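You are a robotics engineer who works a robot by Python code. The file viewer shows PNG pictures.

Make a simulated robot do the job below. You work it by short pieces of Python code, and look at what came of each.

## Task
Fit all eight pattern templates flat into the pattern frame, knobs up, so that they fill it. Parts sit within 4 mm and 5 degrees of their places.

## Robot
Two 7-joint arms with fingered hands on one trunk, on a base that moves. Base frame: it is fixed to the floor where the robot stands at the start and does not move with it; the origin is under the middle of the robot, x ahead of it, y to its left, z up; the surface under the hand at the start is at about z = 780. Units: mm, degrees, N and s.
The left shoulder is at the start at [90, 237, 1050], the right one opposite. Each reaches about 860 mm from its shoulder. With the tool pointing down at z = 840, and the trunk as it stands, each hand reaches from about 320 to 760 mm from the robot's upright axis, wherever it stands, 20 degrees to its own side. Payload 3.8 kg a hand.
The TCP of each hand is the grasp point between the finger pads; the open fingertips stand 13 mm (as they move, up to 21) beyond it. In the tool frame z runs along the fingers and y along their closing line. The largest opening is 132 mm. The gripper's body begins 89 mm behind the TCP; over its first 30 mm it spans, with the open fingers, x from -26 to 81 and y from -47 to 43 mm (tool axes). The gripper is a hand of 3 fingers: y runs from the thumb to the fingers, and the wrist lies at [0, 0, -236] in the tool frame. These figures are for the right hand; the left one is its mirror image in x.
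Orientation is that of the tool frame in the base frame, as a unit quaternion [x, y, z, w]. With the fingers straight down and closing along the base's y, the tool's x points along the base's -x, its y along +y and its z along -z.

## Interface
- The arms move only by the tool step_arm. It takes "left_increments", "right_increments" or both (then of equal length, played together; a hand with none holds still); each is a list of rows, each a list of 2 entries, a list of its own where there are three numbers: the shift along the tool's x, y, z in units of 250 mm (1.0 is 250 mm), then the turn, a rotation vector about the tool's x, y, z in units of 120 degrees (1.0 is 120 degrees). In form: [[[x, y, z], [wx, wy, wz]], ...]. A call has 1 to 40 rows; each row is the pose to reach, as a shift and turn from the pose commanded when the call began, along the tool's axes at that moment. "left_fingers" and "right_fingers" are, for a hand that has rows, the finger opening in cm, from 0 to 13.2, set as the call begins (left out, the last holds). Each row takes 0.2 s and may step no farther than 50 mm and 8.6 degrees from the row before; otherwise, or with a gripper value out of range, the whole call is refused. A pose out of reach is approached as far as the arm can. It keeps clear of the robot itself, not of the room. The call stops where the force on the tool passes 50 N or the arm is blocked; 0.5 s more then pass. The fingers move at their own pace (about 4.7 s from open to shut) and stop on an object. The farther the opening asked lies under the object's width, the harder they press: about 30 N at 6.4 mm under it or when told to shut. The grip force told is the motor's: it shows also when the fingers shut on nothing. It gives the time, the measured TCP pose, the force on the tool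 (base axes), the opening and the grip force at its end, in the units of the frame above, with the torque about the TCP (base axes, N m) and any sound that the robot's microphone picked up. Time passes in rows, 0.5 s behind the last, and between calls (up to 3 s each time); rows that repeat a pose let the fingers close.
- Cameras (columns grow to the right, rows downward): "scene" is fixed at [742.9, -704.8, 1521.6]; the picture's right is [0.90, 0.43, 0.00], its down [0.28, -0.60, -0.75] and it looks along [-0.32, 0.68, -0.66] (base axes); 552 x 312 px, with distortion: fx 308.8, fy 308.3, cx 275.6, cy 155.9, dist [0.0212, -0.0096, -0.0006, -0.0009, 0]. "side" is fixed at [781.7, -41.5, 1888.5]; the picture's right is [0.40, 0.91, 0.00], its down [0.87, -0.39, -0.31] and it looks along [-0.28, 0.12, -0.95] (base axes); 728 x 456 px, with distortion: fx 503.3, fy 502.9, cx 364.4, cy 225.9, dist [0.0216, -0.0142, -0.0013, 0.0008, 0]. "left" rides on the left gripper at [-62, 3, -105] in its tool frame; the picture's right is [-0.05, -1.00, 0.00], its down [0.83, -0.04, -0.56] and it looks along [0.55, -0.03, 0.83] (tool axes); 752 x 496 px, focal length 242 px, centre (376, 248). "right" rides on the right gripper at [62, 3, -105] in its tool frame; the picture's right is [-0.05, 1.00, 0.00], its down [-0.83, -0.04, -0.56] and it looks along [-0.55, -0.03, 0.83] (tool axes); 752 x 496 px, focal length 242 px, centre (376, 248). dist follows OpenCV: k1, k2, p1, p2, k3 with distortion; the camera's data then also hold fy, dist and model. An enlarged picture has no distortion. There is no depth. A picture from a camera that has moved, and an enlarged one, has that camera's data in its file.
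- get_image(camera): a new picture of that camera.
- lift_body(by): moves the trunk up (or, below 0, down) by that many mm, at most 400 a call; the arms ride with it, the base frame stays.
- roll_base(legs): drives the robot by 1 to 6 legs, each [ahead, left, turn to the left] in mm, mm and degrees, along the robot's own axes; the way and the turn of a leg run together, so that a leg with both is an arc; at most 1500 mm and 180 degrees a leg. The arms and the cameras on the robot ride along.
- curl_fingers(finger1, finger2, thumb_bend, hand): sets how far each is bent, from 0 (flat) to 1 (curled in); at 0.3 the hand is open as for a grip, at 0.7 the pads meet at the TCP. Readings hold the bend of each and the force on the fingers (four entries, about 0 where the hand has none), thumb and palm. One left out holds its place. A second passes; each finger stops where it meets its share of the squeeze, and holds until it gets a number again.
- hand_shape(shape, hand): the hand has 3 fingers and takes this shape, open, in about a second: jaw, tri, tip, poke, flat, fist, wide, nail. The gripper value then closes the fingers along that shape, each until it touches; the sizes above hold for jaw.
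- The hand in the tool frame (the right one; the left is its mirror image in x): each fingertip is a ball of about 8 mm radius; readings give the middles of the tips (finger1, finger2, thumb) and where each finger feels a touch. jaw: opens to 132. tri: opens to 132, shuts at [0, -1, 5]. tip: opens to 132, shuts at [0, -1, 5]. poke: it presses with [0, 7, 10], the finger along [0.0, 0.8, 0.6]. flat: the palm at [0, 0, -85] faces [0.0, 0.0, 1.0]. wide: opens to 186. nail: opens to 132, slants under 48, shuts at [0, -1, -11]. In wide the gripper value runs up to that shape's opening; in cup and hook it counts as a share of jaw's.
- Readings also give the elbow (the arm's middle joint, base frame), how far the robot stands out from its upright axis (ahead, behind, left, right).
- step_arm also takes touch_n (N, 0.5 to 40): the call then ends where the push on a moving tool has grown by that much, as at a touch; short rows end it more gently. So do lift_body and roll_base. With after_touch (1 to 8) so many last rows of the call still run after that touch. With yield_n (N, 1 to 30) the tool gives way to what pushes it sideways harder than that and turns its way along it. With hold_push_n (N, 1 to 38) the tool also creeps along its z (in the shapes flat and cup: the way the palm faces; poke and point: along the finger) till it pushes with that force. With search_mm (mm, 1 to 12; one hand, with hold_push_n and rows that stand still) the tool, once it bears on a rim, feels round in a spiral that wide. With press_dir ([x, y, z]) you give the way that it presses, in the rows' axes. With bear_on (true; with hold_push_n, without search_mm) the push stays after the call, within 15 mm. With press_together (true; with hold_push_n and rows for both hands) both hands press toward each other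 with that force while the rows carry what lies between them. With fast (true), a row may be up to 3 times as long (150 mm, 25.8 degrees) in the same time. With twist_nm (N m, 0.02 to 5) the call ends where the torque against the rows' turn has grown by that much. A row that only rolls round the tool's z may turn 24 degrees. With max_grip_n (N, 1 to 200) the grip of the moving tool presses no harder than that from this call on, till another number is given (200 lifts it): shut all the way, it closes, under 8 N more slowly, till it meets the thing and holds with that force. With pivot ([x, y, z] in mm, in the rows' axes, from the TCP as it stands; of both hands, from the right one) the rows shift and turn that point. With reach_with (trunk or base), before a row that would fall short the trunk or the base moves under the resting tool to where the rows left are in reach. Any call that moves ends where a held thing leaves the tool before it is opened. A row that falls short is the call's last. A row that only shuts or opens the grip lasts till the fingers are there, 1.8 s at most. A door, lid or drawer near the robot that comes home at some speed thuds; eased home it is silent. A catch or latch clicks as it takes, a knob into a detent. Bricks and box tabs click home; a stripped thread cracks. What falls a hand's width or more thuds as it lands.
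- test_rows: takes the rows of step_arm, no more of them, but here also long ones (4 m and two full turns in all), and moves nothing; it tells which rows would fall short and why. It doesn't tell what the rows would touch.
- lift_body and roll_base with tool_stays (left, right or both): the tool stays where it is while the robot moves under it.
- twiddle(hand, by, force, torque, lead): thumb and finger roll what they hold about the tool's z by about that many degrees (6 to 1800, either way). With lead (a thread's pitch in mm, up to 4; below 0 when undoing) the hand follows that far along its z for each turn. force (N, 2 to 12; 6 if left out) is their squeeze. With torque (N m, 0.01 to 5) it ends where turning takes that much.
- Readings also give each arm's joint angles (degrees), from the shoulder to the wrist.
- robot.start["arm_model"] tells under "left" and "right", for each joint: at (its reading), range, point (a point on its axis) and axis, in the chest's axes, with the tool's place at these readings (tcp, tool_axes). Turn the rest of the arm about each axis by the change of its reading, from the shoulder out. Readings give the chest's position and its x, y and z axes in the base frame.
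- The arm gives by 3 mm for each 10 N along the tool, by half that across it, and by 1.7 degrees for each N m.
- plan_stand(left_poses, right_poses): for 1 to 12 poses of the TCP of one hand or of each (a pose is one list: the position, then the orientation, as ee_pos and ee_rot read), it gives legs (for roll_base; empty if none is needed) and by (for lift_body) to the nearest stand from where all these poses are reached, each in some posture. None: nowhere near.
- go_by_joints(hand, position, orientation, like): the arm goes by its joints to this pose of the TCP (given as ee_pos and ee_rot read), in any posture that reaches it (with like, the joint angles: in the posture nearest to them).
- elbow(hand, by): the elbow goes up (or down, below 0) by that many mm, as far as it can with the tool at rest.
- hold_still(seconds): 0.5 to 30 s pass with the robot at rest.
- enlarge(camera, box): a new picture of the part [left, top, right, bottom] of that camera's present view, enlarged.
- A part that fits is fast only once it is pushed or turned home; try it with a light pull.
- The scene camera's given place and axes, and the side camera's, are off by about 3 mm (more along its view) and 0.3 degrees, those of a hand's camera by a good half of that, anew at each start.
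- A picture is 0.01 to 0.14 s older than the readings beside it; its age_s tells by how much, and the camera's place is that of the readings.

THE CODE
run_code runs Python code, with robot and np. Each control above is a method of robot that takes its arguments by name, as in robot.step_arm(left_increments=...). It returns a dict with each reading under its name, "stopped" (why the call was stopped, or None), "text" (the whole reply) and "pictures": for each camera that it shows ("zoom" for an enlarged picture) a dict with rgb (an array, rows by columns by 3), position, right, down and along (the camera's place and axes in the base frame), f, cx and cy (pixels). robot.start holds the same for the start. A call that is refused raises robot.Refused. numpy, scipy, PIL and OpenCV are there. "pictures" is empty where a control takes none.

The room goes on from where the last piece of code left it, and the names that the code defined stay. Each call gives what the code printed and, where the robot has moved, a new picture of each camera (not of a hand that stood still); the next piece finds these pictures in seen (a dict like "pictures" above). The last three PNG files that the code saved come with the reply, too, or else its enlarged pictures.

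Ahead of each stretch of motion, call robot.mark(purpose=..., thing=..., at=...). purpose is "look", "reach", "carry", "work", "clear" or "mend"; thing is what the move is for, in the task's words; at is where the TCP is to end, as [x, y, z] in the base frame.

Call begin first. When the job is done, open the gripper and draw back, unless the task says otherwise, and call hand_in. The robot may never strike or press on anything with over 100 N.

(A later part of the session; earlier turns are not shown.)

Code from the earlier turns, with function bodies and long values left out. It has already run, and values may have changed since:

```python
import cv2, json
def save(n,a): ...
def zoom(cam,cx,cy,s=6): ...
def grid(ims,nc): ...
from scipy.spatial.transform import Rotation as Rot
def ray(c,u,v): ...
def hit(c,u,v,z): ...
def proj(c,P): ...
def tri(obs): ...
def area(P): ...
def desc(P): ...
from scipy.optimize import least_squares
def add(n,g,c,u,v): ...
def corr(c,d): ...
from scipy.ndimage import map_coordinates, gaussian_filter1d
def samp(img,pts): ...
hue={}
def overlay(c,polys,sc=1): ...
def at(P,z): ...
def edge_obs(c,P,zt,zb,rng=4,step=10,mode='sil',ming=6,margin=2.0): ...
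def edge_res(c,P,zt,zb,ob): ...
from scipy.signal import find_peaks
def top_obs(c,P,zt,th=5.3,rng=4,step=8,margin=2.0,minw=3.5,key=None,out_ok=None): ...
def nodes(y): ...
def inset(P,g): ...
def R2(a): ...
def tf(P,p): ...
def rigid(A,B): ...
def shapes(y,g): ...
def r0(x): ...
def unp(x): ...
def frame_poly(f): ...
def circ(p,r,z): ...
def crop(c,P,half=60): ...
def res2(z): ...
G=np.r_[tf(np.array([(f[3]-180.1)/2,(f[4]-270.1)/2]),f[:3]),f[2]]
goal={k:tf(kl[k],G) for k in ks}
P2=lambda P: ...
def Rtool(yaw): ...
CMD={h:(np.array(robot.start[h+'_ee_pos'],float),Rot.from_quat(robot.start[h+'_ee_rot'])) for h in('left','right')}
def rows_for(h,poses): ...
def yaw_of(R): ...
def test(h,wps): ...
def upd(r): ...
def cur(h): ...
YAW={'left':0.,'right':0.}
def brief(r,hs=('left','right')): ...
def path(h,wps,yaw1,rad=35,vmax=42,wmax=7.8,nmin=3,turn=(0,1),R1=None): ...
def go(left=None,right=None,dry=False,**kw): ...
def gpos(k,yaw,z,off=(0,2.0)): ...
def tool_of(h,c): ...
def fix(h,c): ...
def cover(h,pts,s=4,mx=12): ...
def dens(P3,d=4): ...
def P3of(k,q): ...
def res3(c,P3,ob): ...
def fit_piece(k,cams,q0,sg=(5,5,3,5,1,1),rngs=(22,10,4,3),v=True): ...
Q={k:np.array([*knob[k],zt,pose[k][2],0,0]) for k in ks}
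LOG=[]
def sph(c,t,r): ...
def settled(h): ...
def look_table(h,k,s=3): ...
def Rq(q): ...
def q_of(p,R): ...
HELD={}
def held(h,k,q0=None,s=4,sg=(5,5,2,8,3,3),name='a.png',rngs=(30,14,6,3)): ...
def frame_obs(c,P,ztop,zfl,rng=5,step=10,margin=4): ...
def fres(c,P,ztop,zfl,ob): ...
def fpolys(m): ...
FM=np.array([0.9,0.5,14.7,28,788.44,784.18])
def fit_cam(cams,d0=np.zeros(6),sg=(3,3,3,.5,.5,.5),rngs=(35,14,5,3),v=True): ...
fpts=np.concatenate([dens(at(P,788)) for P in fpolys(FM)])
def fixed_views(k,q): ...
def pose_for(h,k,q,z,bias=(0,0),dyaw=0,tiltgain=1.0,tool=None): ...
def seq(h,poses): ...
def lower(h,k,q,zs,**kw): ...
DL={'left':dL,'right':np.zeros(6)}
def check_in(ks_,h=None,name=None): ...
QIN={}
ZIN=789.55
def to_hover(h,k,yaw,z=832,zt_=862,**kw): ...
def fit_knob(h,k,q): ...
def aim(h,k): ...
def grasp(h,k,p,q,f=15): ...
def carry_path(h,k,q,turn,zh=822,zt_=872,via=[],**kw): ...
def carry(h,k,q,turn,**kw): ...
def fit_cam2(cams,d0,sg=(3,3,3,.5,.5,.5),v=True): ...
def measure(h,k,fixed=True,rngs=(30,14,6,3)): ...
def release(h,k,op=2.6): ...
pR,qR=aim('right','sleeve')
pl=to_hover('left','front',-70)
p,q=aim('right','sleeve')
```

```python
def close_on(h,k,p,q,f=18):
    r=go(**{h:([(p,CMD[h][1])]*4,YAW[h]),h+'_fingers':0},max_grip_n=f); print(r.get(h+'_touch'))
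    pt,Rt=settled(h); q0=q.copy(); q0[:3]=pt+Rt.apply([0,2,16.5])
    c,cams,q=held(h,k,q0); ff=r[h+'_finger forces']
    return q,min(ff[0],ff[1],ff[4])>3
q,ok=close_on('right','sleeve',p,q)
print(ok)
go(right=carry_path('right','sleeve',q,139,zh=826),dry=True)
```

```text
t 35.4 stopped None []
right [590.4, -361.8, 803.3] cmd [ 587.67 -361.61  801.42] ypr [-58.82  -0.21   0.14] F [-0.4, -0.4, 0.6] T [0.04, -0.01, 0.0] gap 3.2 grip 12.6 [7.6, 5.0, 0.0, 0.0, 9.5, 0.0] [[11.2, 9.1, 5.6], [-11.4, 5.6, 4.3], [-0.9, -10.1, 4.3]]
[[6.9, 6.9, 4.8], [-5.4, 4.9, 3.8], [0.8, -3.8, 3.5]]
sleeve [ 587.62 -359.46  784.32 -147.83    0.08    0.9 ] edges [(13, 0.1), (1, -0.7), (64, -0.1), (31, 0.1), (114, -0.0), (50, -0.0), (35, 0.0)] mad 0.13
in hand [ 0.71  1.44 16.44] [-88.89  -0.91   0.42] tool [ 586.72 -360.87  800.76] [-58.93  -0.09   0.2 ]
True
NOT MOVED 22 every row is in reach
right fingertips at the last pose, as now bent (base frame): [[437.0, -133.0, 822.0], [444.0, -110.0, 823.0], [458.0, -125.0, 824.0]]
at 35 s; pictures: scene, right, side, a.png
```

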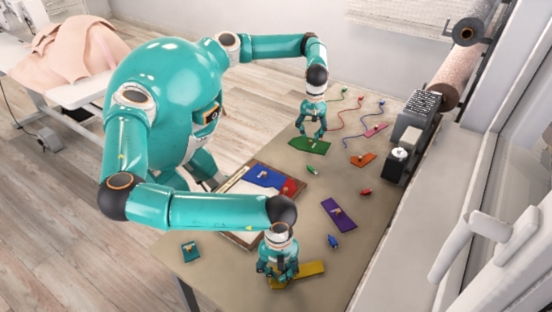

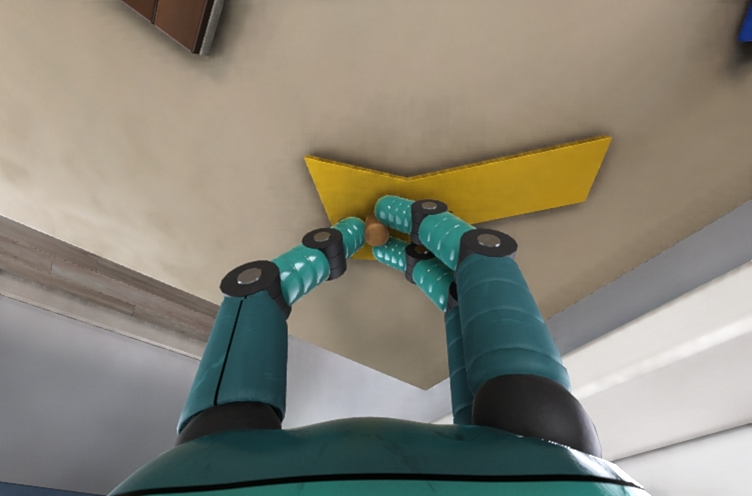

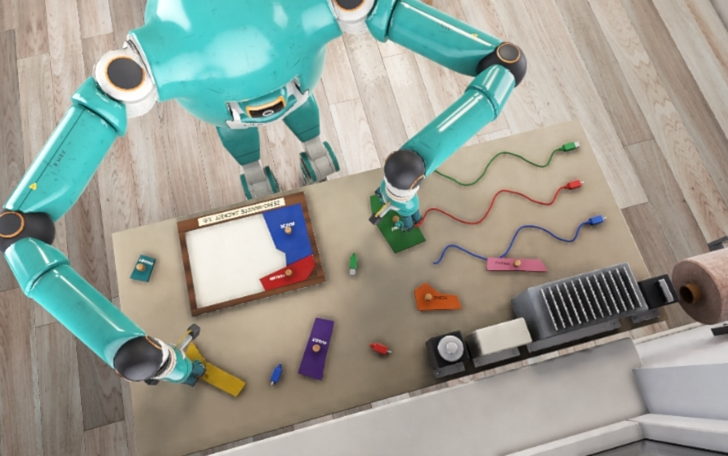

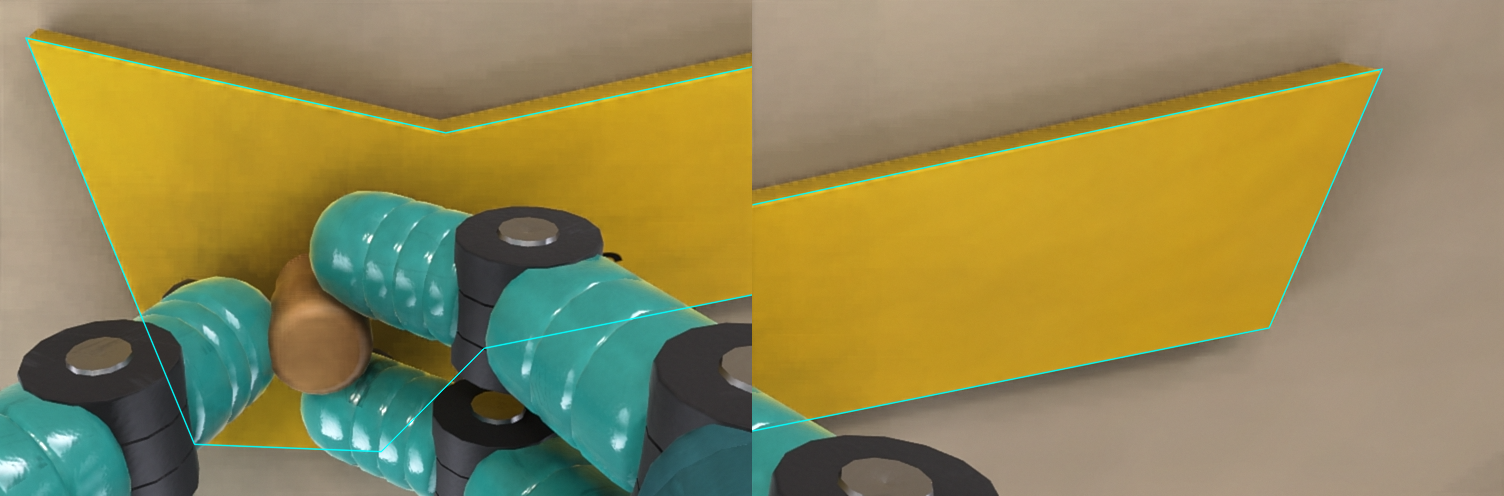

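```python
r=carry('right','sleeve',q,139,zh=826)
if r: q=measure('right','sleeve')
```

```text
t 40.2 stopped None []
right [447.9, -124.6, 827.2] cmd [ 446.92 -123.77  826.  ] ypr [79.86  0.   -0.  ] F [-0.5, 0.4, 0.4] T [-0.01, -0.01, -0.03] gap 2.4 grip 12.3 [8.8, 5.1, 0.1, 0.0, 8.8, 0.0] [[12.4, 10.4, 5.3], [-11.6, 1.9, 1.3], [0.4, -7.8, 2.9]]
sleeve [ 446.16 -124.62  810.14   -7.88    9.47   -4.76] edges [(8, 0.1), (1, -1.6), (62, 0.1), (0, None), (103, 0.1), (48, -0.0), (36, -0.2)] mad 0.23
in hand [ 0.05  2.51 16.3 ] [-87.73  -2.92 -10.12] tool [ 448.61 -125.02  826.44] [79.84 -0.11  0.01]
cam [-1.83  0.41 -1.    0.08  0.24  0.26] [(0, None), (78, -0.4), (0, None), (0, None), (72, -0.0), (163, 0.0), (88, 0.2), (124, -0.2), (0, None), (87, -0.2), (69, 0.3)] mad 0.15
sleeve [ 443.54 -123.96  809.14   -7.66    9.6    -4.52] edges [(8, 0.1), (10, 2.1), (76, -0.1), (7, -2.0), (112, 0.0), (65, -0.0), (40, -0.1)] mad 0.29
>> off (u,v) [-1.85 -0.03] dz 19.59 dyaw 1.30 tilt [ 9.6  -4.52] corner dz [25.37 24.42 20.38 12.83  7.01 14.88 14.96]
at 40 s; pictures: scene, right, side, a.png
```

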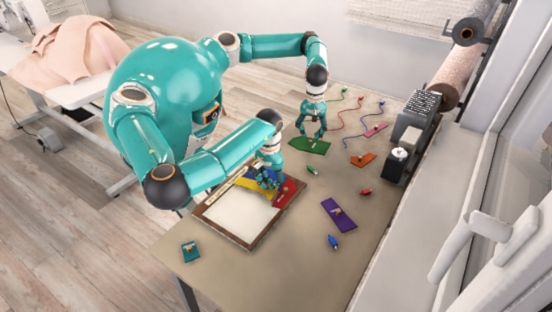

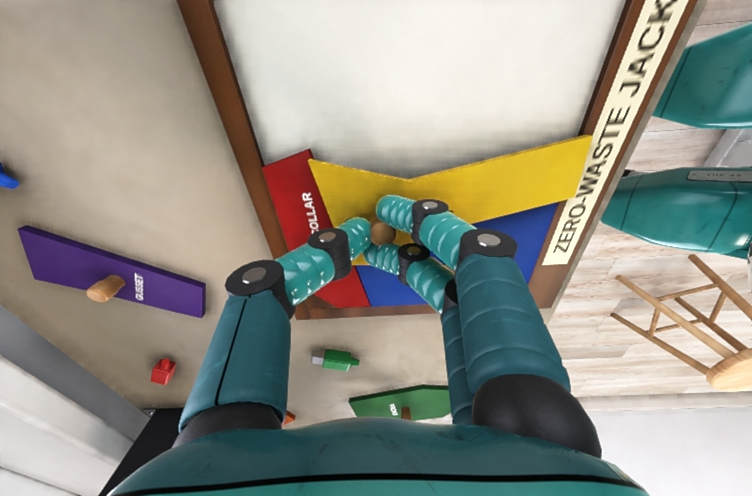

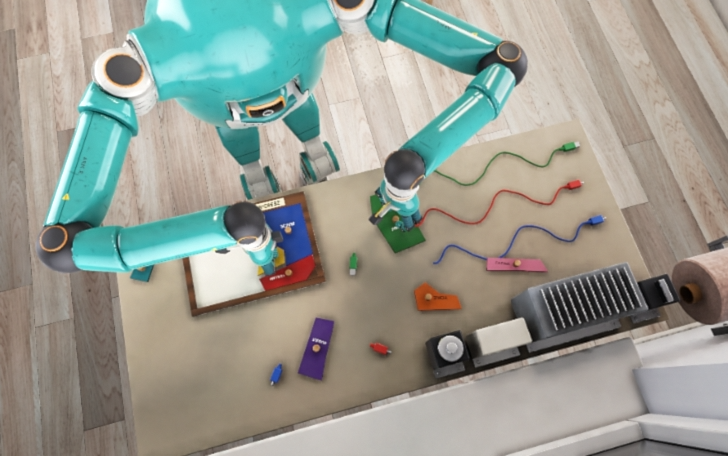

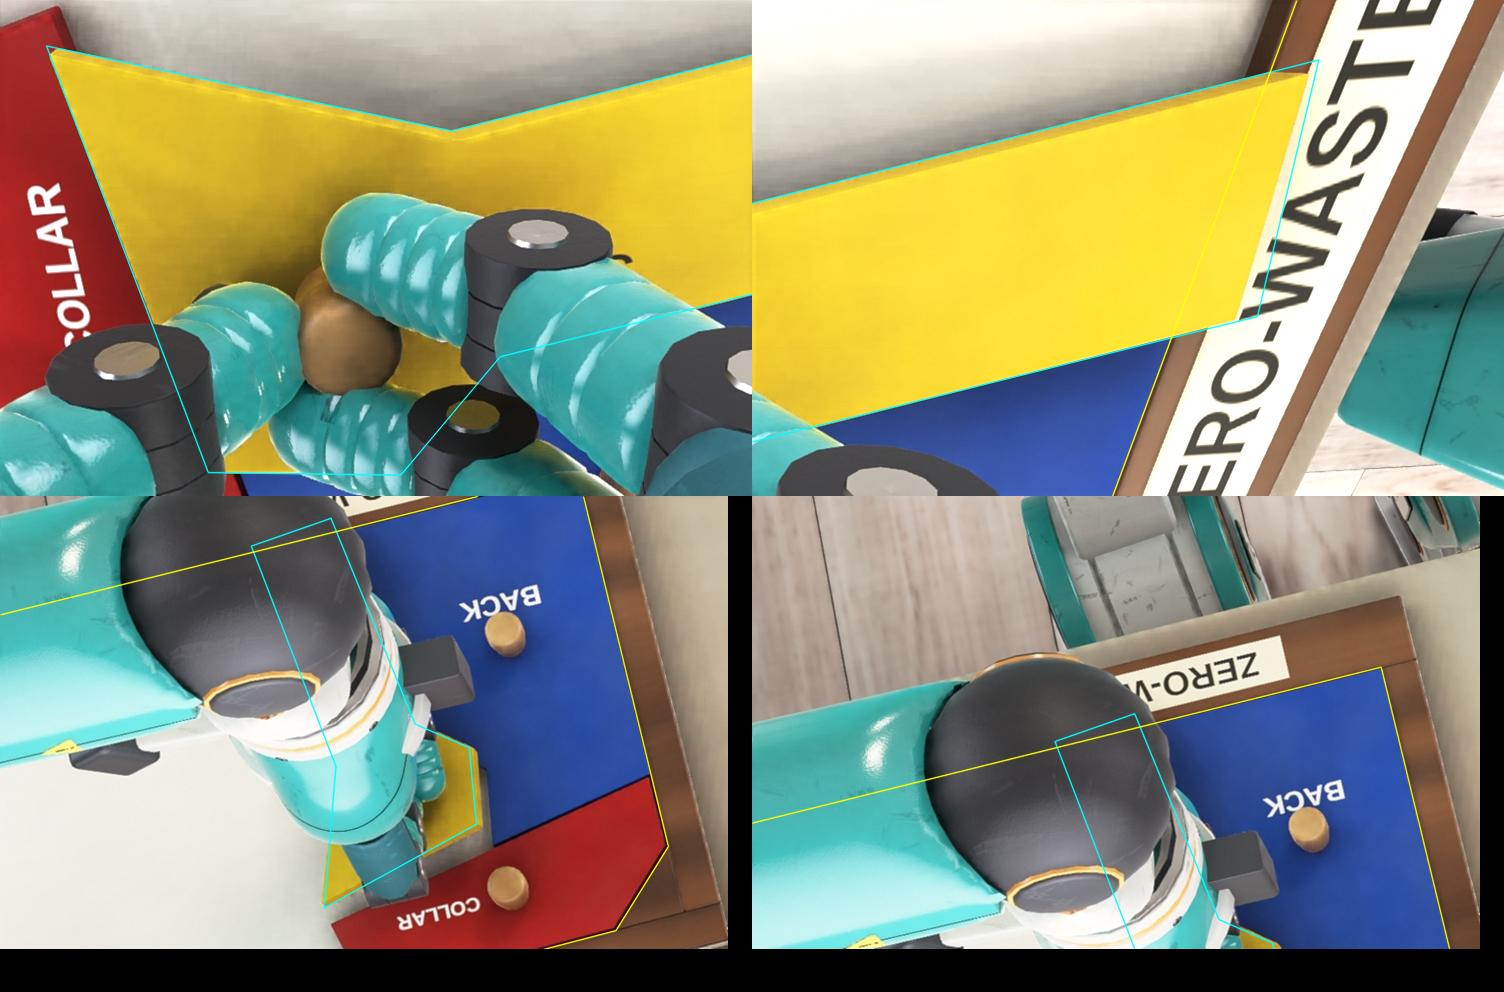

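```python
TH=5.4
def ishue(col,key,tol=7,sm=0.6):
    h=cv2.cvtColor(np.uint8([[np.clip(col,0,255)]]),cv2.COLOR_RGB2HSV)[0,0].astype(int)
    return abs((h[0]-int(hue[key][0])+90)%180-90)<=tol and h[1]>=sm*hue[key][1]
def PB(k,q,th=None): return P3of(k,q)-Rq(q).apply([0,0,th or TH])
def both_obs(c,k,q,rng=4,step=8,margin=2.0,bottom=True):
    out=[]; H,W=c['rgb'].shape[:2]; Pt=P3of(k,q); dn=-Rq(q).apply([0,0,TH]); n=len(Pt); ss=np.arange(-rng-6,rng+6.01,0.25)
    for i in range(n):
        a,b=Pt[i],Pt[(i+1)%n]; L=np.linalg.norm(b-a); t=(b-a)/L; nn=np.array([t[1],-t[0],0])
        X=a+np.arange(margin,L-margin,0.25)[:,None]*t; X=X[(X-c['position'])@c['along']>10]
        if len(X)<2: continue
        u=proj(c,X); ok=(u[:,0]>rng+8)&(u[:,0]<W-rng-8)&(u[:,1]>rng+8)&(u[:,1]<H-rng-8); X=X[ok]; u=u[ok]
        if len(X)<2: continue
        l=np.linalg.norm(u-u[0],axis=1); ti=(u[-1]-u[0])/l[-1]; ni=np.array([ti[1],-ti[0]])
        if ni@(proj(c,X[0]+nn)-u[0])<0: ni=-ni
        _,idx=np.unique((l/step).astype(int),return_index=True); X=X[idx]; u=u[idx]; ub=proj(c,X+dn); w=(ub-u)@ni
        for isb,uu in((0,u),(1,ub)):
            if isb and(w.max()<3 or not bottom): continue
            pr=samp(c['rgb'],uu[:,None,None,:]+ss[None,:,None,None]*ni+np.arange(-3,4)[None,None,:,None]*ti).mean(2)
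            g=np.linalg.norm(gaussian_filter1d(pr,2.0,axis=1,order=1,mode='nearest')*4,axis=-1)
            for j in range(len(uu)):
                if 0.3<w[j]<3.5 or(isb and w[j]<3.5): continue
                side=(w[j]>0.3 and not isb); best=None
                for p_ in find_peaks(g[j],height=5)[0]:
                    if abs(ss[p_])>rng: continue
                    inn=pr[j,p_-12:p_-7].mean(0); ou=pr[j,p_+8:p_+13].mean(0); ou2=pr[j,p_+14:p_+22].mean(0)
                    if not ishue(inn,k) or inn.max()<35: continue
                    if side:
                        if not(ou.max()<0.95*inn.max() and(ishue(ou,k,9) or ou.max()<0.45*inn.max())): continue
                    elif ishue(ou2,k) and ou.max()>0.45*inn.max(): continue
                    if best is None or g[j,p_]>g[j,best]: best=p_
                if best is None: continue
                gg=g[j]; d=0.5*(gg[best-1]-gg[best+1])/(gg[best-1]-2*gg[best]+gg[best+1])
                out.append((i,isb,*(uu[j]+ni*(ss[best]+d*0.25))))
    return np.array(out).reshape(-1,4)
def resb(c,Pt,Pb,o):
    if not len(o): return np.zeros(0)
    return np.where(o[:,1]>0,res3(c,Pb,o),res3(c,Pt,o))
def fit_piece(k,cams,q0,sg=(5,5,3,5,1,1),rngs=(22,10,4,3),v=True):
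    q0=np.array(q0,float); q=q0.copy(); sg=np.array(sg,float)
    bottom=not(np.linalg.norm(q0[:2]-goal[k])<20 and q0[2]<ZIN+5)
    for rg in rngs:
        ob=[both_obs(c,k,q,rng=rg,bottom=bottom) for c in cams]
        def rs(q):
            Pt,Pb=P3of(k,q),PB(k,q); return np.concatenate([resb(c,Pt,Pb,o) for c,o in zip(cams,ob)])
        q=least_squares(lambda q:np.concatenate([rs(q)]+[(q-q0)/sg*0.25]*16),q,loss='soft_l1' if rg>5 else 'cauchy',f_scale=1.0 if rg>5 else 0.6,x_scale=np.minimum(sg,1)).x
    if v:
        r=rs(q); e=np.concatenate([o[:,0]+10*o[:,1] for o in ob])
        print(k,q,'edges',{int(i):(int((e==i).sum()),round(float(np.median(r[e==i])),1)) for i in np.unique(e)},'mad %.2f'%np.median(np.abs(r)) if len(r) else '')
    return q
qq=fit_piece('sleeve',LOG[-1][3],Q['sleeve'])
ob=[both_obs(c,'sleeve',qq) for c in LOG[-1][3]]
print(least_squares(lambda x:np.concatenate([resb(c,P3of('sleeve',x[:6]),PB('sleeve',x[:6],x[6]),o) for c,o in zip(LOG[-1][3],ob)]),np.r_[qq,5.4],loss='soft_l1',f_scale=.5).x)
def held(h,k,q0=None,s=4,sg=(5,5,2,8,6,6),name='a.png',rngs=(30,22,14,6,3)):
    if q0 is None:
        p,R=settled(h); q0=q_of(p+R.apply(HELD[h][0]),R*HELD[h][1])
    c,cams=cover(h,dens(P3of(k,q0)),s)
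    q=fit_piece(k,cams,q0,sg=sg,rngs=(30,22,14,6,3))
    p,R=c['tool']; HELD[h]=(R.inv().apply(q[:3]-p),R.inv()*Rq(q))
    print('in hand',HELD[h][0],q_of(np.zeros(3),Rtool(0)*HELD[h][1])[3:])
    if name: save(name,grid([overlay(z,[(P3of(k,q),(0,255,255))]) for z in cams],2))
    return c,cams,q
q=measure('right','sleeve')
```

```text
sleeve [ 589.01 -358.5   784.72 -148.11    0.42    0.65] edges {0: (15, 0.1), 1: (1, -0.2), 2: (62, -0.1), 3: (23, 0.2), 4: (109, -0.0), 5: (37, -0.0), 6: (28, -0.0), 14: (109, -0.0), 15: (37, -0.0)} mad 0.09
[ 589.01 -358.49  784.74 -148.11    0.42    0.67    5.38]
sleeve [ 445.68 -123.71  810.4    -8.62    5.03   -6.4 ] edges {0: (8, 0.0), 1: (1, -0.3), 2: (61, 0.1), 3: (29, -0.0), 4: (73, -0.2), 5: (6, -0.3), 6: (35, -0.0), 14: (110, 0.2), 15: (49, 0.0)} mad 0.15
in hand [-0.76  3.15 16.04] [-88.46  -5.31  -6.05]
cam [-1.82  0.42 -1.    0.08  0.24  0.26] [(0, None), (78, -0.4), (0, None), (0, None), (72, -0.0), (163, 0.0), (87, 0.2), (123, -0.2), (0, None), (87, -0.2), (69, 0.3)] mad 0.15
sleeve [ 443.11 -123.02  809.24   -8.34    5.23   -6.02] edges {0: (15, 0.4), 1: (13, 0.2), 2: (73, 0.1), 3: (36, -0.0), 4: (90, -0.2), 5: (25, 0.2), 6: (54, 0.0), 10: (18, 0.1), 14: (130, 0.2), 15: (60, 0.2), 16: (39, 0.1)} mad 0.17
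>> off (u,v) [-2.43  0.83] dz 19.69 dyaw 0.62 tilt [ 5.23 -6.02] corner dz [24.38 22.13 18.8   9.03  5.55 15.83 18.82]
at 40 s; pictures: a.png
```

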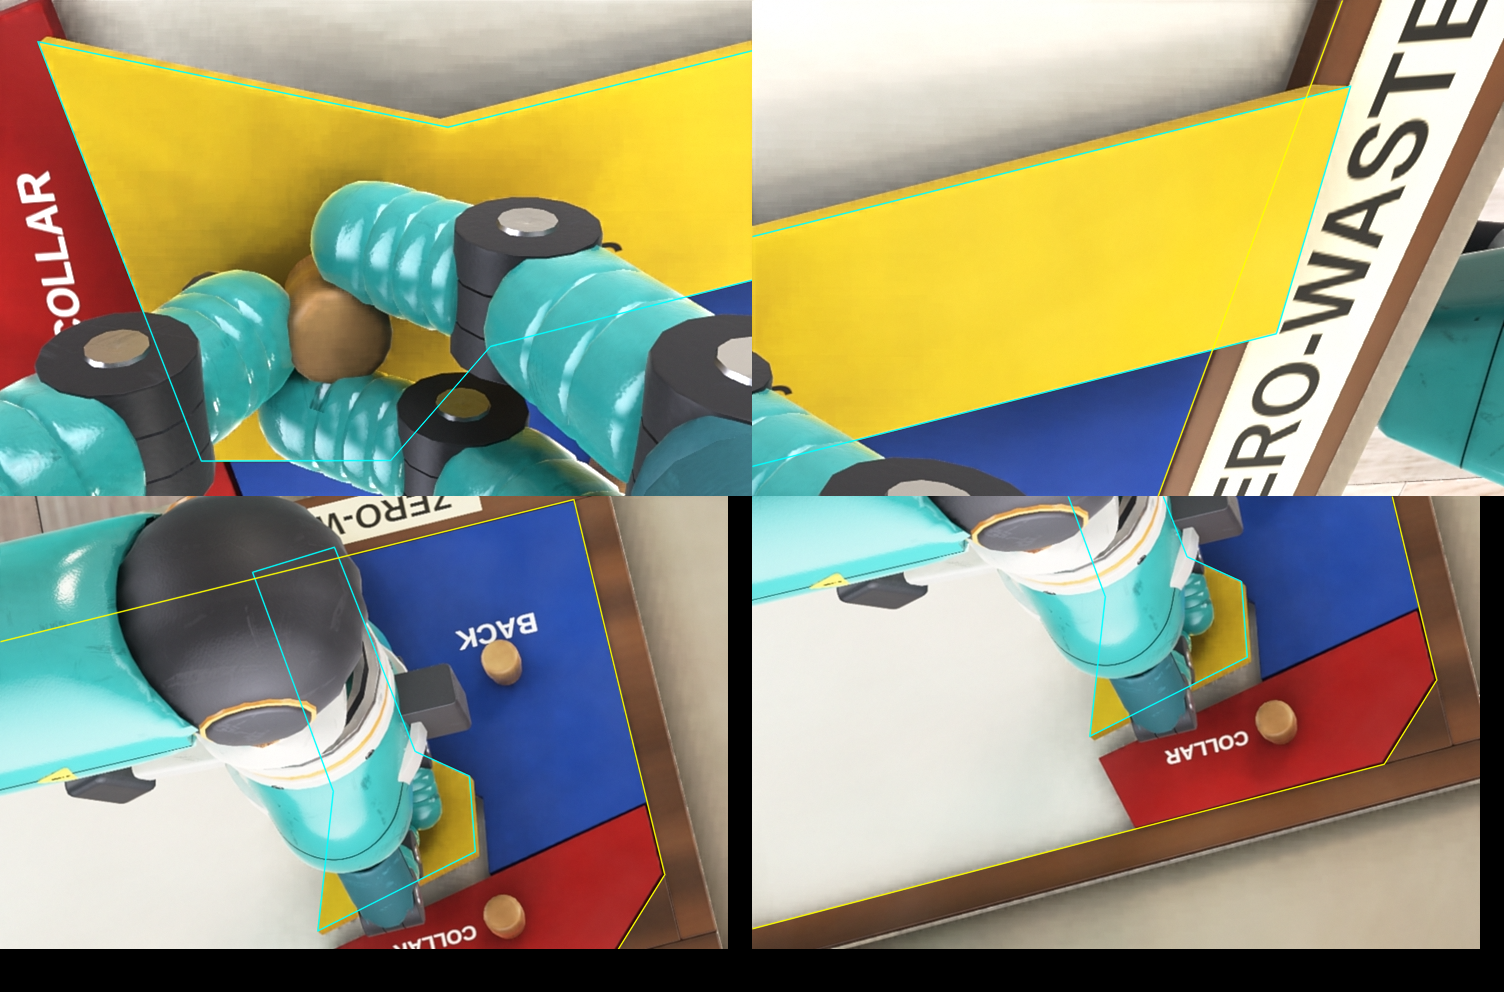

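```python
def blend(h,goalpose,n,zlag=0):
    p0,R0=CMD[h]; p1,R1=goalpose; rv=(R1*R0.inv()).as_rotvec(); out=[]
    for i in range(1,n+1):
        t=min(1,i/(n-zlag)); s_=i/n
        p=p0+(p1-p0)*[t,t,s_]; out.append((p,Rot.from_rotvec(rv*t)*R0))
    return seq(h,out)
r=go(right=blend('right',pose_for('right','sleeve',q,797.8,bias=(0,0.2)),4,1),touch_n=3)
q=measure('right','sleeve')
```

```text
t 41.5 stopped None []
right [450.2, -123.4, 816.3] cmd [ 450.89 -123.37  814.21] ypr [79.6   5.83 -5.01] F [-0.3, -0.4, -1.2] T [0.01, -0.05, 0.02] gap 2.0 grip 15.5 [9.7, 5.6, 0.1, 0.0, 10.0, 0.0] [[12.4, 10.4, 5.3], [-12.3, 0.6, 2.4], [0.4, -7.8, 2.9]]
sleeve [ 446.8  -123.93  797.85   -8.32    0.93   -2.05] edges {0: (8, -0.0), 1: (1, -0.0), 2: (61, 0.1), 3: (28, -0.1), 4: (72, -0.1), 5: (15, -0.3), 6: (34, -0.0), 14: (108, 0.1), 15: (49, 0.1)} mad 0.09
in hand [-1.14  3.36 15.82] [-87.64  -6.66  -7.32]
cam [-0.66  0.09  0.52  0.09  0.1   0.23] [(0, None), (72, -0.4), (0, None), (0, None), (59, -0.0), (143, -0.0), (109, 0.2), (91, -0.3), (0, None), (116, -0.1), (104, 0.2)] mad 0.20
sleeve [ 445.75 -123.61  798.28   -8.08    1.14   -1.84] edges {0: (8, 0.3), 1: (3, 0.1), 2: (75, 0.1), 3: (49, 0.0), 4: (88, -0.1), 5: (27, -0.0), 6: (55, 0.0), 14: (130, 0.1), 15: (60, 0.2), 16: (23, 0.4)} mad 0.13
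>> off (u,v) [0.28 0.66] dz 8.73 dyaw 0.88 tilt [ 1.14 -1.84] corner dz [9.99 9.23 8.33 5.32 4.52 7.7  8.81]
at 42 s; pictures: scene, right, side, a.png
```

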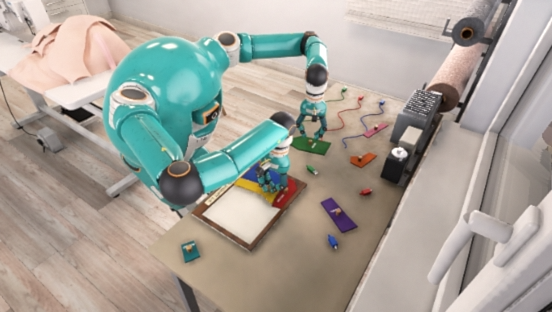

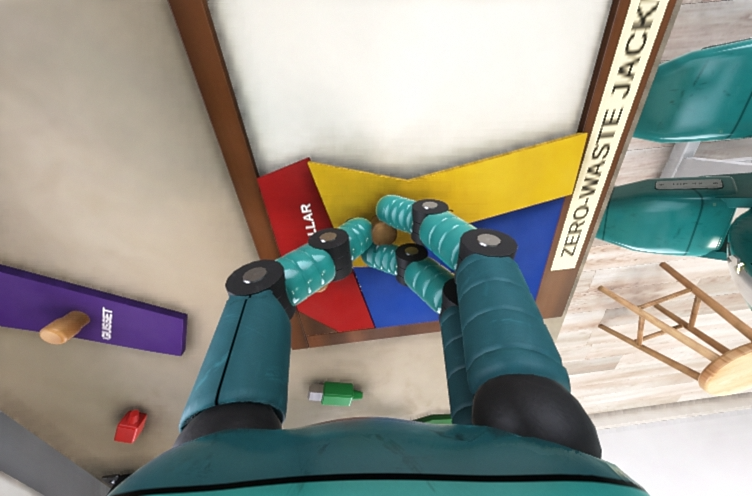

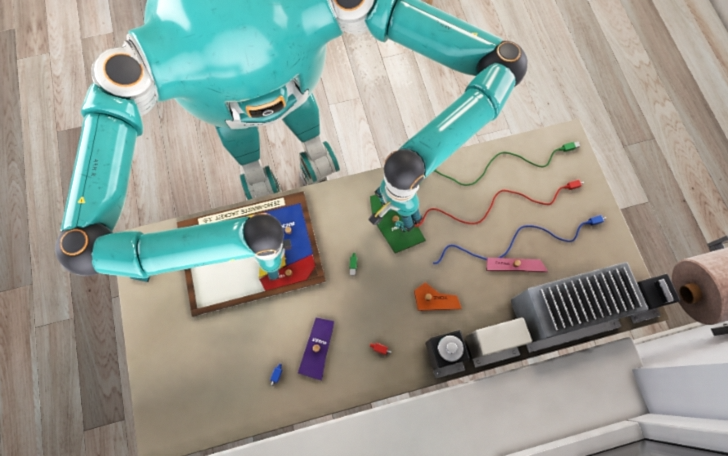

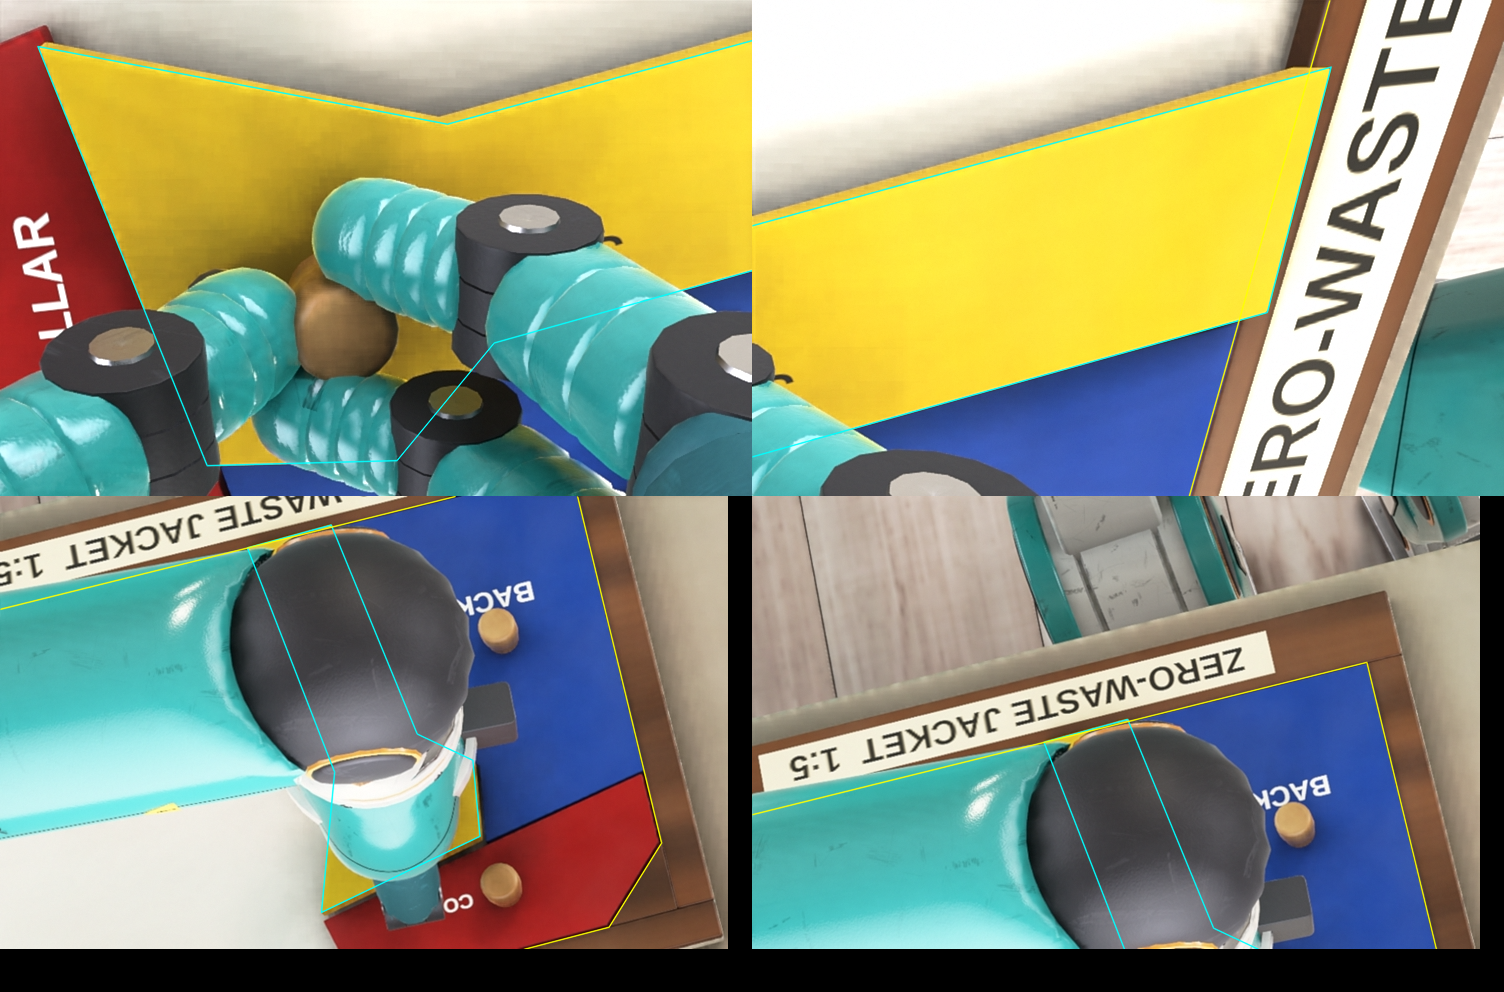

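```python
r=go(right=lower('right','sleeve',q,[796.8,795,793.3,791.8,790.6,789.7,789.2],bias=(0.3,0.4),dyaw=0.3,tiltgain=0),touch_n=3)
q=measure('right','sleeve')
```

```text
t 43.4 stopped stopped in row 7 (right hand): the force on the tool changed by as much as was asked; the commanded pose now lies on the row's line, as far along as the tool got []
right [452.7, -123.2, 807.9] cmd [ 452.7 -123.2  807.9] ypr [79.06  6.36 -5.1 ] F [0.3, -1.4, 0.1] T [-0.08, 0.05, 0.0] gap 1.2 grip 17.7 [13.3, 0.0, 0.0, 0.0, 14.5, 0.0] [[13.0, 8.8, 6.5], [-11.9, -1.0, 1.2], [-0.2, -7.2, 1.8]]
sleeve [ 448.48 -123.44  790.67   -7.72    1.03   -0.39] edges {0: (6, -0.1), 2: (64, 0.0), 3: (29, 0.0), 4: (113, -0.0), 5: (41, 0.0), 6: (33, 0.0)} mad 0.04
in hand [-1.69  4.8  15.45] [-86.6   -5.3   -7.43]
cam [-2.54  0.38 -0.04  0.1   0.26  0.05] [(0, None), (121, -0.5), (0, None), (0, None), (59, -0.2), (145, -0.0), (118, 0.2), (159, -0.4), (0, None), (154, -0.2), (150, 0.1)] mad 0.26
sleeve [ 445.31 -122.83  790.72   -7.67    1.14   -0.12] edges {0: (6, -0.1), 1: (1, -0.2), 2: (80, -0.0), 3: (55, 0.0), 4: (138, -0.0), 5: (60, 0.1), 6: (38, 0.1)} mad 0.07
>> off (u,v) [-0.28  1.36] dz 1.17 dyaw 1.30 tilt [ 1.14 -0.12] corner dz [1.68 1.77 1.42 1.19 0.52 0.75 0.41]
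at 43 s; pictures: scene, right, side, a.png
```

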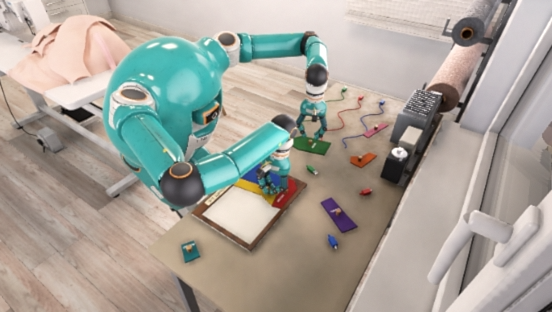

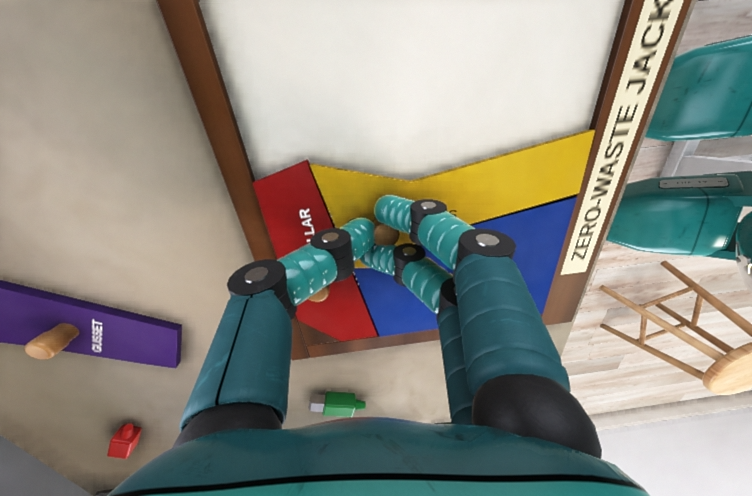

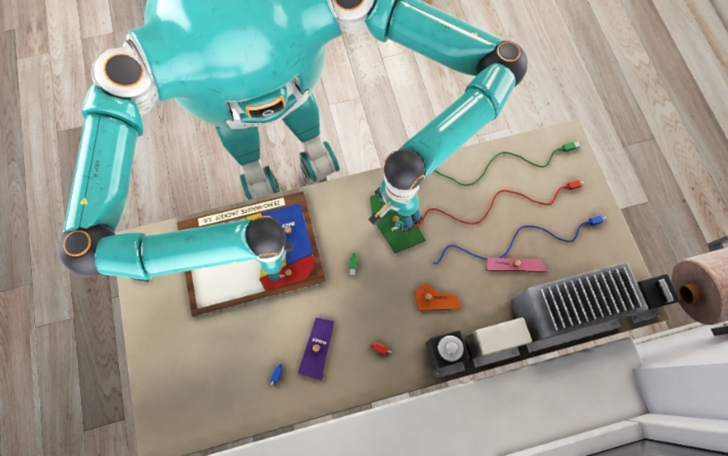

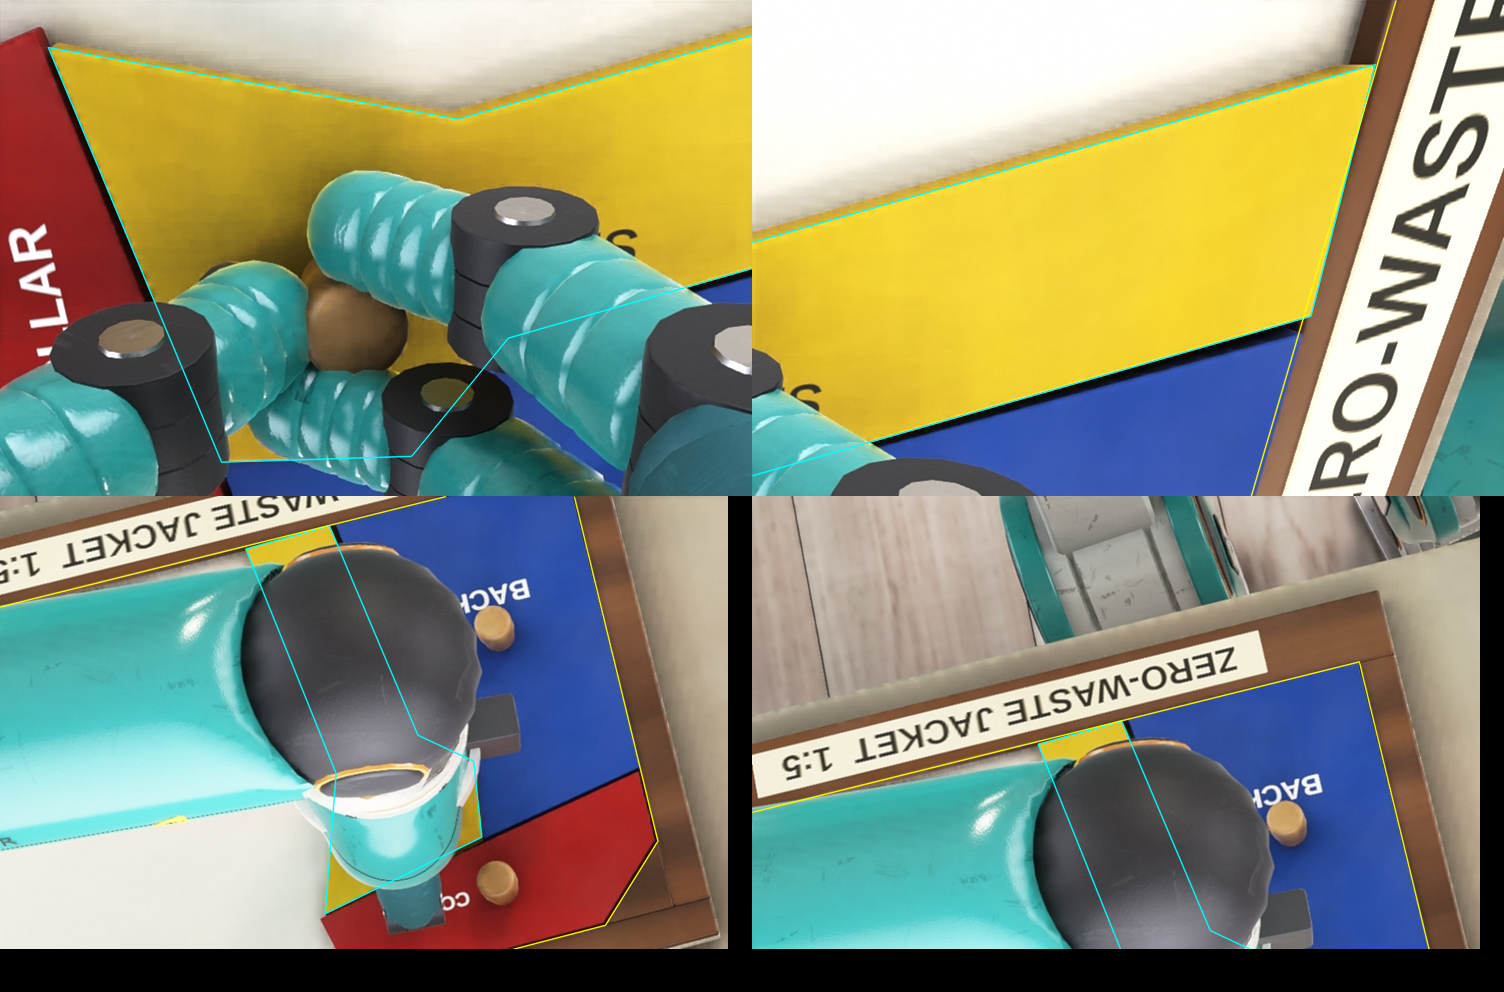

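```python
r=go(right=lower('right','sleeve',q,[789.9],bias=(0.0,0.9),dyaw=-0.1,tiltgain=0))
q=measure('right','sleeve')
```

```text
t 43.8 stopped None []
right [452.5, -123.4, 807.4] cmd [ 452.87 -123.85  807.08] ypr [77.55  6.   -4.82] F [1.5, -1.0, 0.1] T [-0.05, 0.0, 0.03] gap 1.1 grip 17.6 [13.8, 12.2, 0.0, 0.0, 14.0, 0.0] [[11.2, 7.6, 5.2], [-11.9, -1.0, 1.2], [0.3, -6.2, 2.0]]
sleeve [ 445.75 -123.12  790.61   -8.49    1.01   -0.31] edges {0: (6, -0.2), 1: (1, -0.5), 2: (73, 0.1), 3: (29, -0.0), 4: (62, -0.1), 5: (80, 0.0), 6: (60, -0.0)} mad 0.06
in hand [-1.66  4.97 15.4 ] [-85.79  -4.87  -7.12]
cam [ 0.45  0.22 -0.05  0.06  0.22  0.56] [(0, None), (122, -0.6), (0, None), (0, None), (57, -0.2), (144, -0.0), (116, 0.2), (143, -0.5), (0, None), (137, -0.2), (155, -0.1)] mad 0.30
sleeve [ 445.18 -122.78  790.61   -7.93    1.08   -0.09] edges {0: (6, -0.2), 1: (2, -0.3), 2: (89, 0.0), 3: (55, -0.0), 4: (87, -0.0), 5: (96, 0.1), 6: (69, 0.0)} mad 0.09
>> off (u,v) [-0.41  1.39] dz 1.06 dyaw 1.03 tilt [ 1.08 -0.09] corner dz [1.53 1.64 1.32 1.15 0.52 0.68 0.33]
at 44 s; pictures: scene, side, a.png
```

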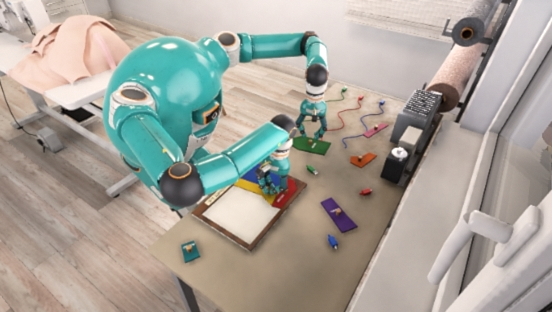

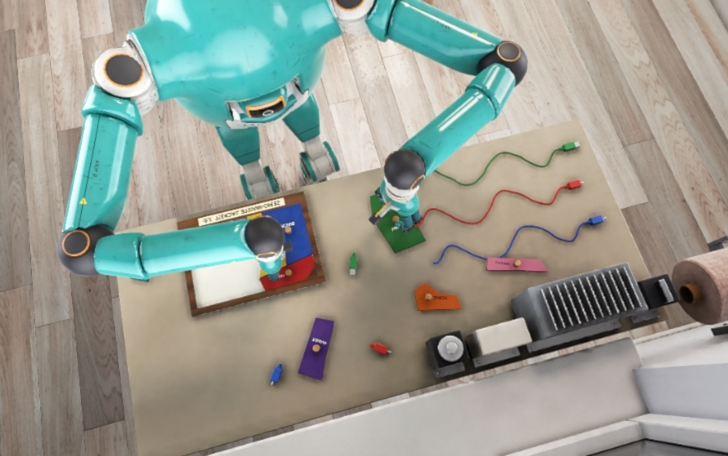

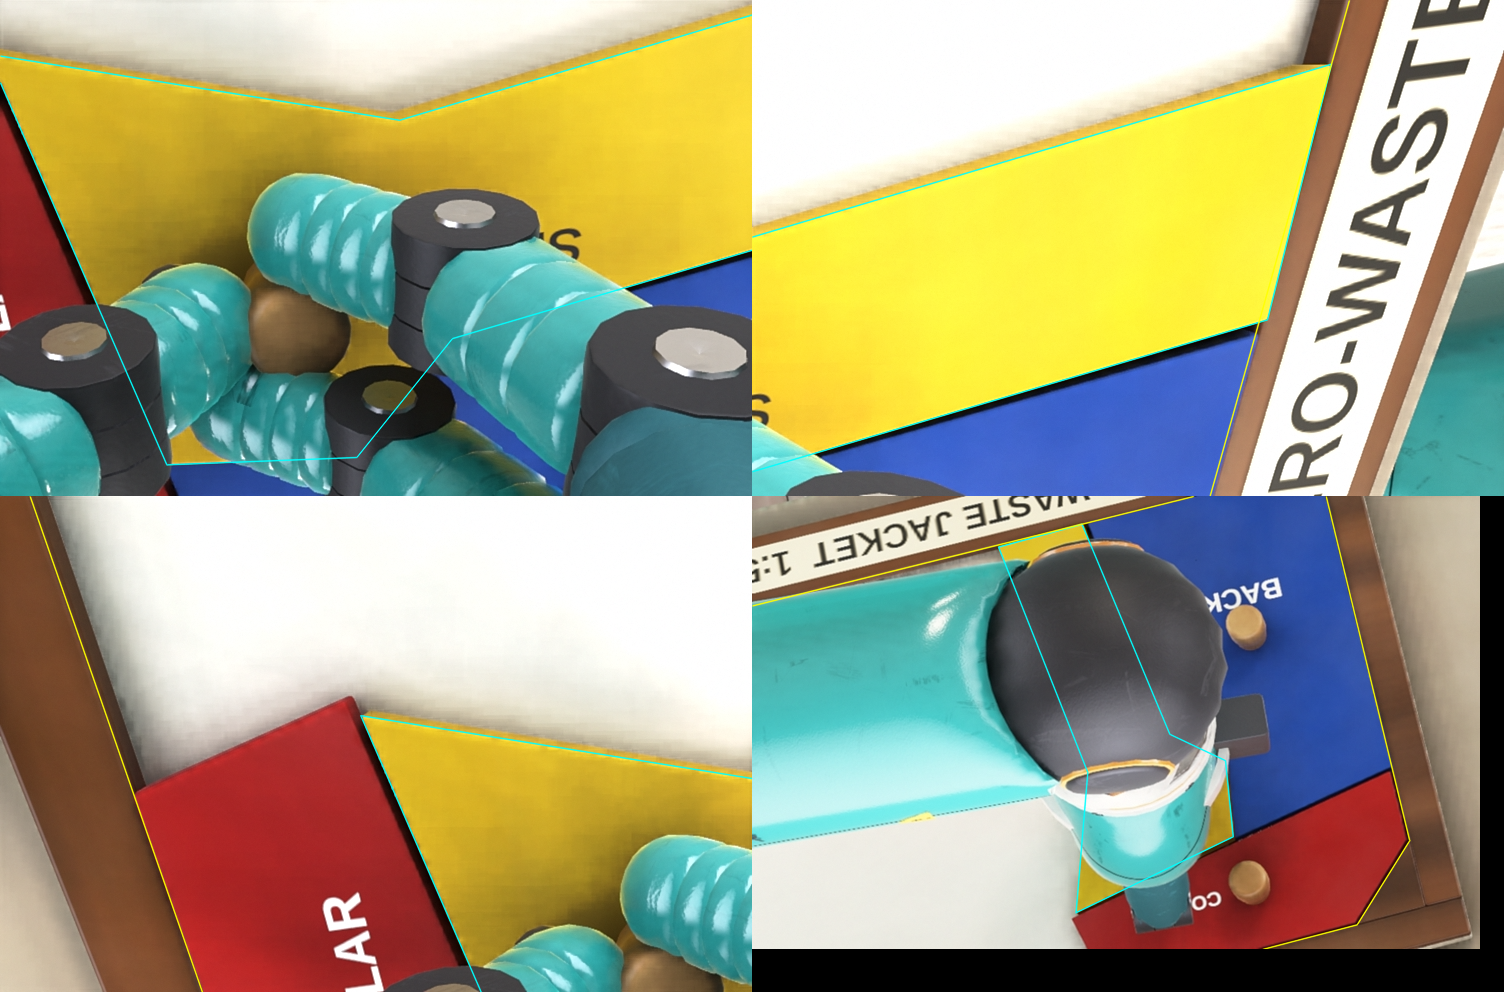

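```python
def release(h,k,op=2.6,rise=(0,0.2,1.2,2.6,4)):
    robot.mark(purpose='clear',thing=k.upper()+' pattern template',at=list(map(float,CMD[h][0]+[0,0,40])))
    return go(**{h:([(CMD[h][0]+[0,0,z],CMD[h][1]) for z in rise],YAW[h]),h+'_fingers':op})
r=release('right','sleeve')
pL,qL=aim('left','front')
pr=path('right',[np.r_[CMD['right'][0][:2],875],[400,-520,880]],50,rad=30,turn=(0.08,1))
robot.mark(purpose='reach',thing='FRONT pattern template (right hand draws back)',at=list(map(float,pL)))
r=go(right=pr,left=path('left',[pL+[0,0,18],pL+[0,0,2]],YAW['left'],nmin=len(pr[0])))
check_in(['collar','back','sleeve'])
p,q=aim('left','front')
```

```text
t 45.9 stopped None []
right [453.9, -124.7, 811.8] cmd [ 452.87 -123.85  811.08] ypr [77.55  6.   -4.82] F [0.0, -0.3, 0.1] T [-0.02, -0.01, 0.01] gap 26.9 grip 0.1 [0.1, 0.1, 0.0, 0.0, 0.0, 0.1] [[12.6, 21.4, 4.8], [-11.8, 20.4, 4.8], [0.6, -25.1, 5.2]]
front [470.66 166.51 784.78 178.95  -0.36  -0.2 ] edges {0: (119, -0.5), 1: (95, 0.0), 2: (53, 0.1), 3: (8, 0.2), 4: (27, -0.1), 5: (51, 0.0), 10: (119, 0.3)} mad 0.23
knob [470.58 166.9 ] r 6.95 vs model [-0.08  0.38] mad 0.03
delta [ -1.08   0.22 -29.71] to [469.76 167.94 802.29]
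t 49.1 stopped None []
left [470.7, 168.2, 805.7] cmd [469.76 167.94 804.29] ypr [-69.64   0.04  -0.25] F [0.0, -0.6, -0.3] T [0.01, 0.04, 0.01] gap 25.0 grip 0.0 [0.0, 0.1, 0.0, 0.0, 0.1, 0.1] [[-12.0, 21.0, 5.3], [11.6, 21.2, 4.6], [0.2, -22.1, 4.8]]
right [397.3, -520.2, 881.0] cmd [ 400. -520.  880.] ypr [49.9  -0.3  -0.11] F [0.1, 0.7, -0.5] T [0.03, 0.0, -0.01] gap 26.7 grip 0.0 [0.0, 0.1, 0.1, 0.1, 0.1, 0.0] [[12.6, 21.4, 4.8], [-11.8, 20.4, 4.8], [-0.9, -22.6, 4.2]]
collar off [0.79 0.  ] dz 0.04 dyaw -0.00 [-0. -0.]
back off [-0.69  0.96] dz 0.10 dyaw 0.08 [0.01 0.05]
sleeve off [-0.51 -0.35] dz 0.14 dyaw 1.26 [0.01 0.06]
front [472.01 166.17 786.66 178.86  -0.14  -0.12] edges {0: (151, -0.3), 1: (73, -0.0), 2: (30, 0.1), 3: (7, 0.2), 4: (15, -0.1), 5: (36, -0.0), 10: (153, 0.2)} mad 0.18
knob [471.81 166.67] r 6.93 vs model [-0.21  0.5 ] mad 0.03
delta [ 0.26 -0.81 -2.37] to [470.02 167.12 801.92]
at 49 s; pictures: scene, right, left, side, a.png
```

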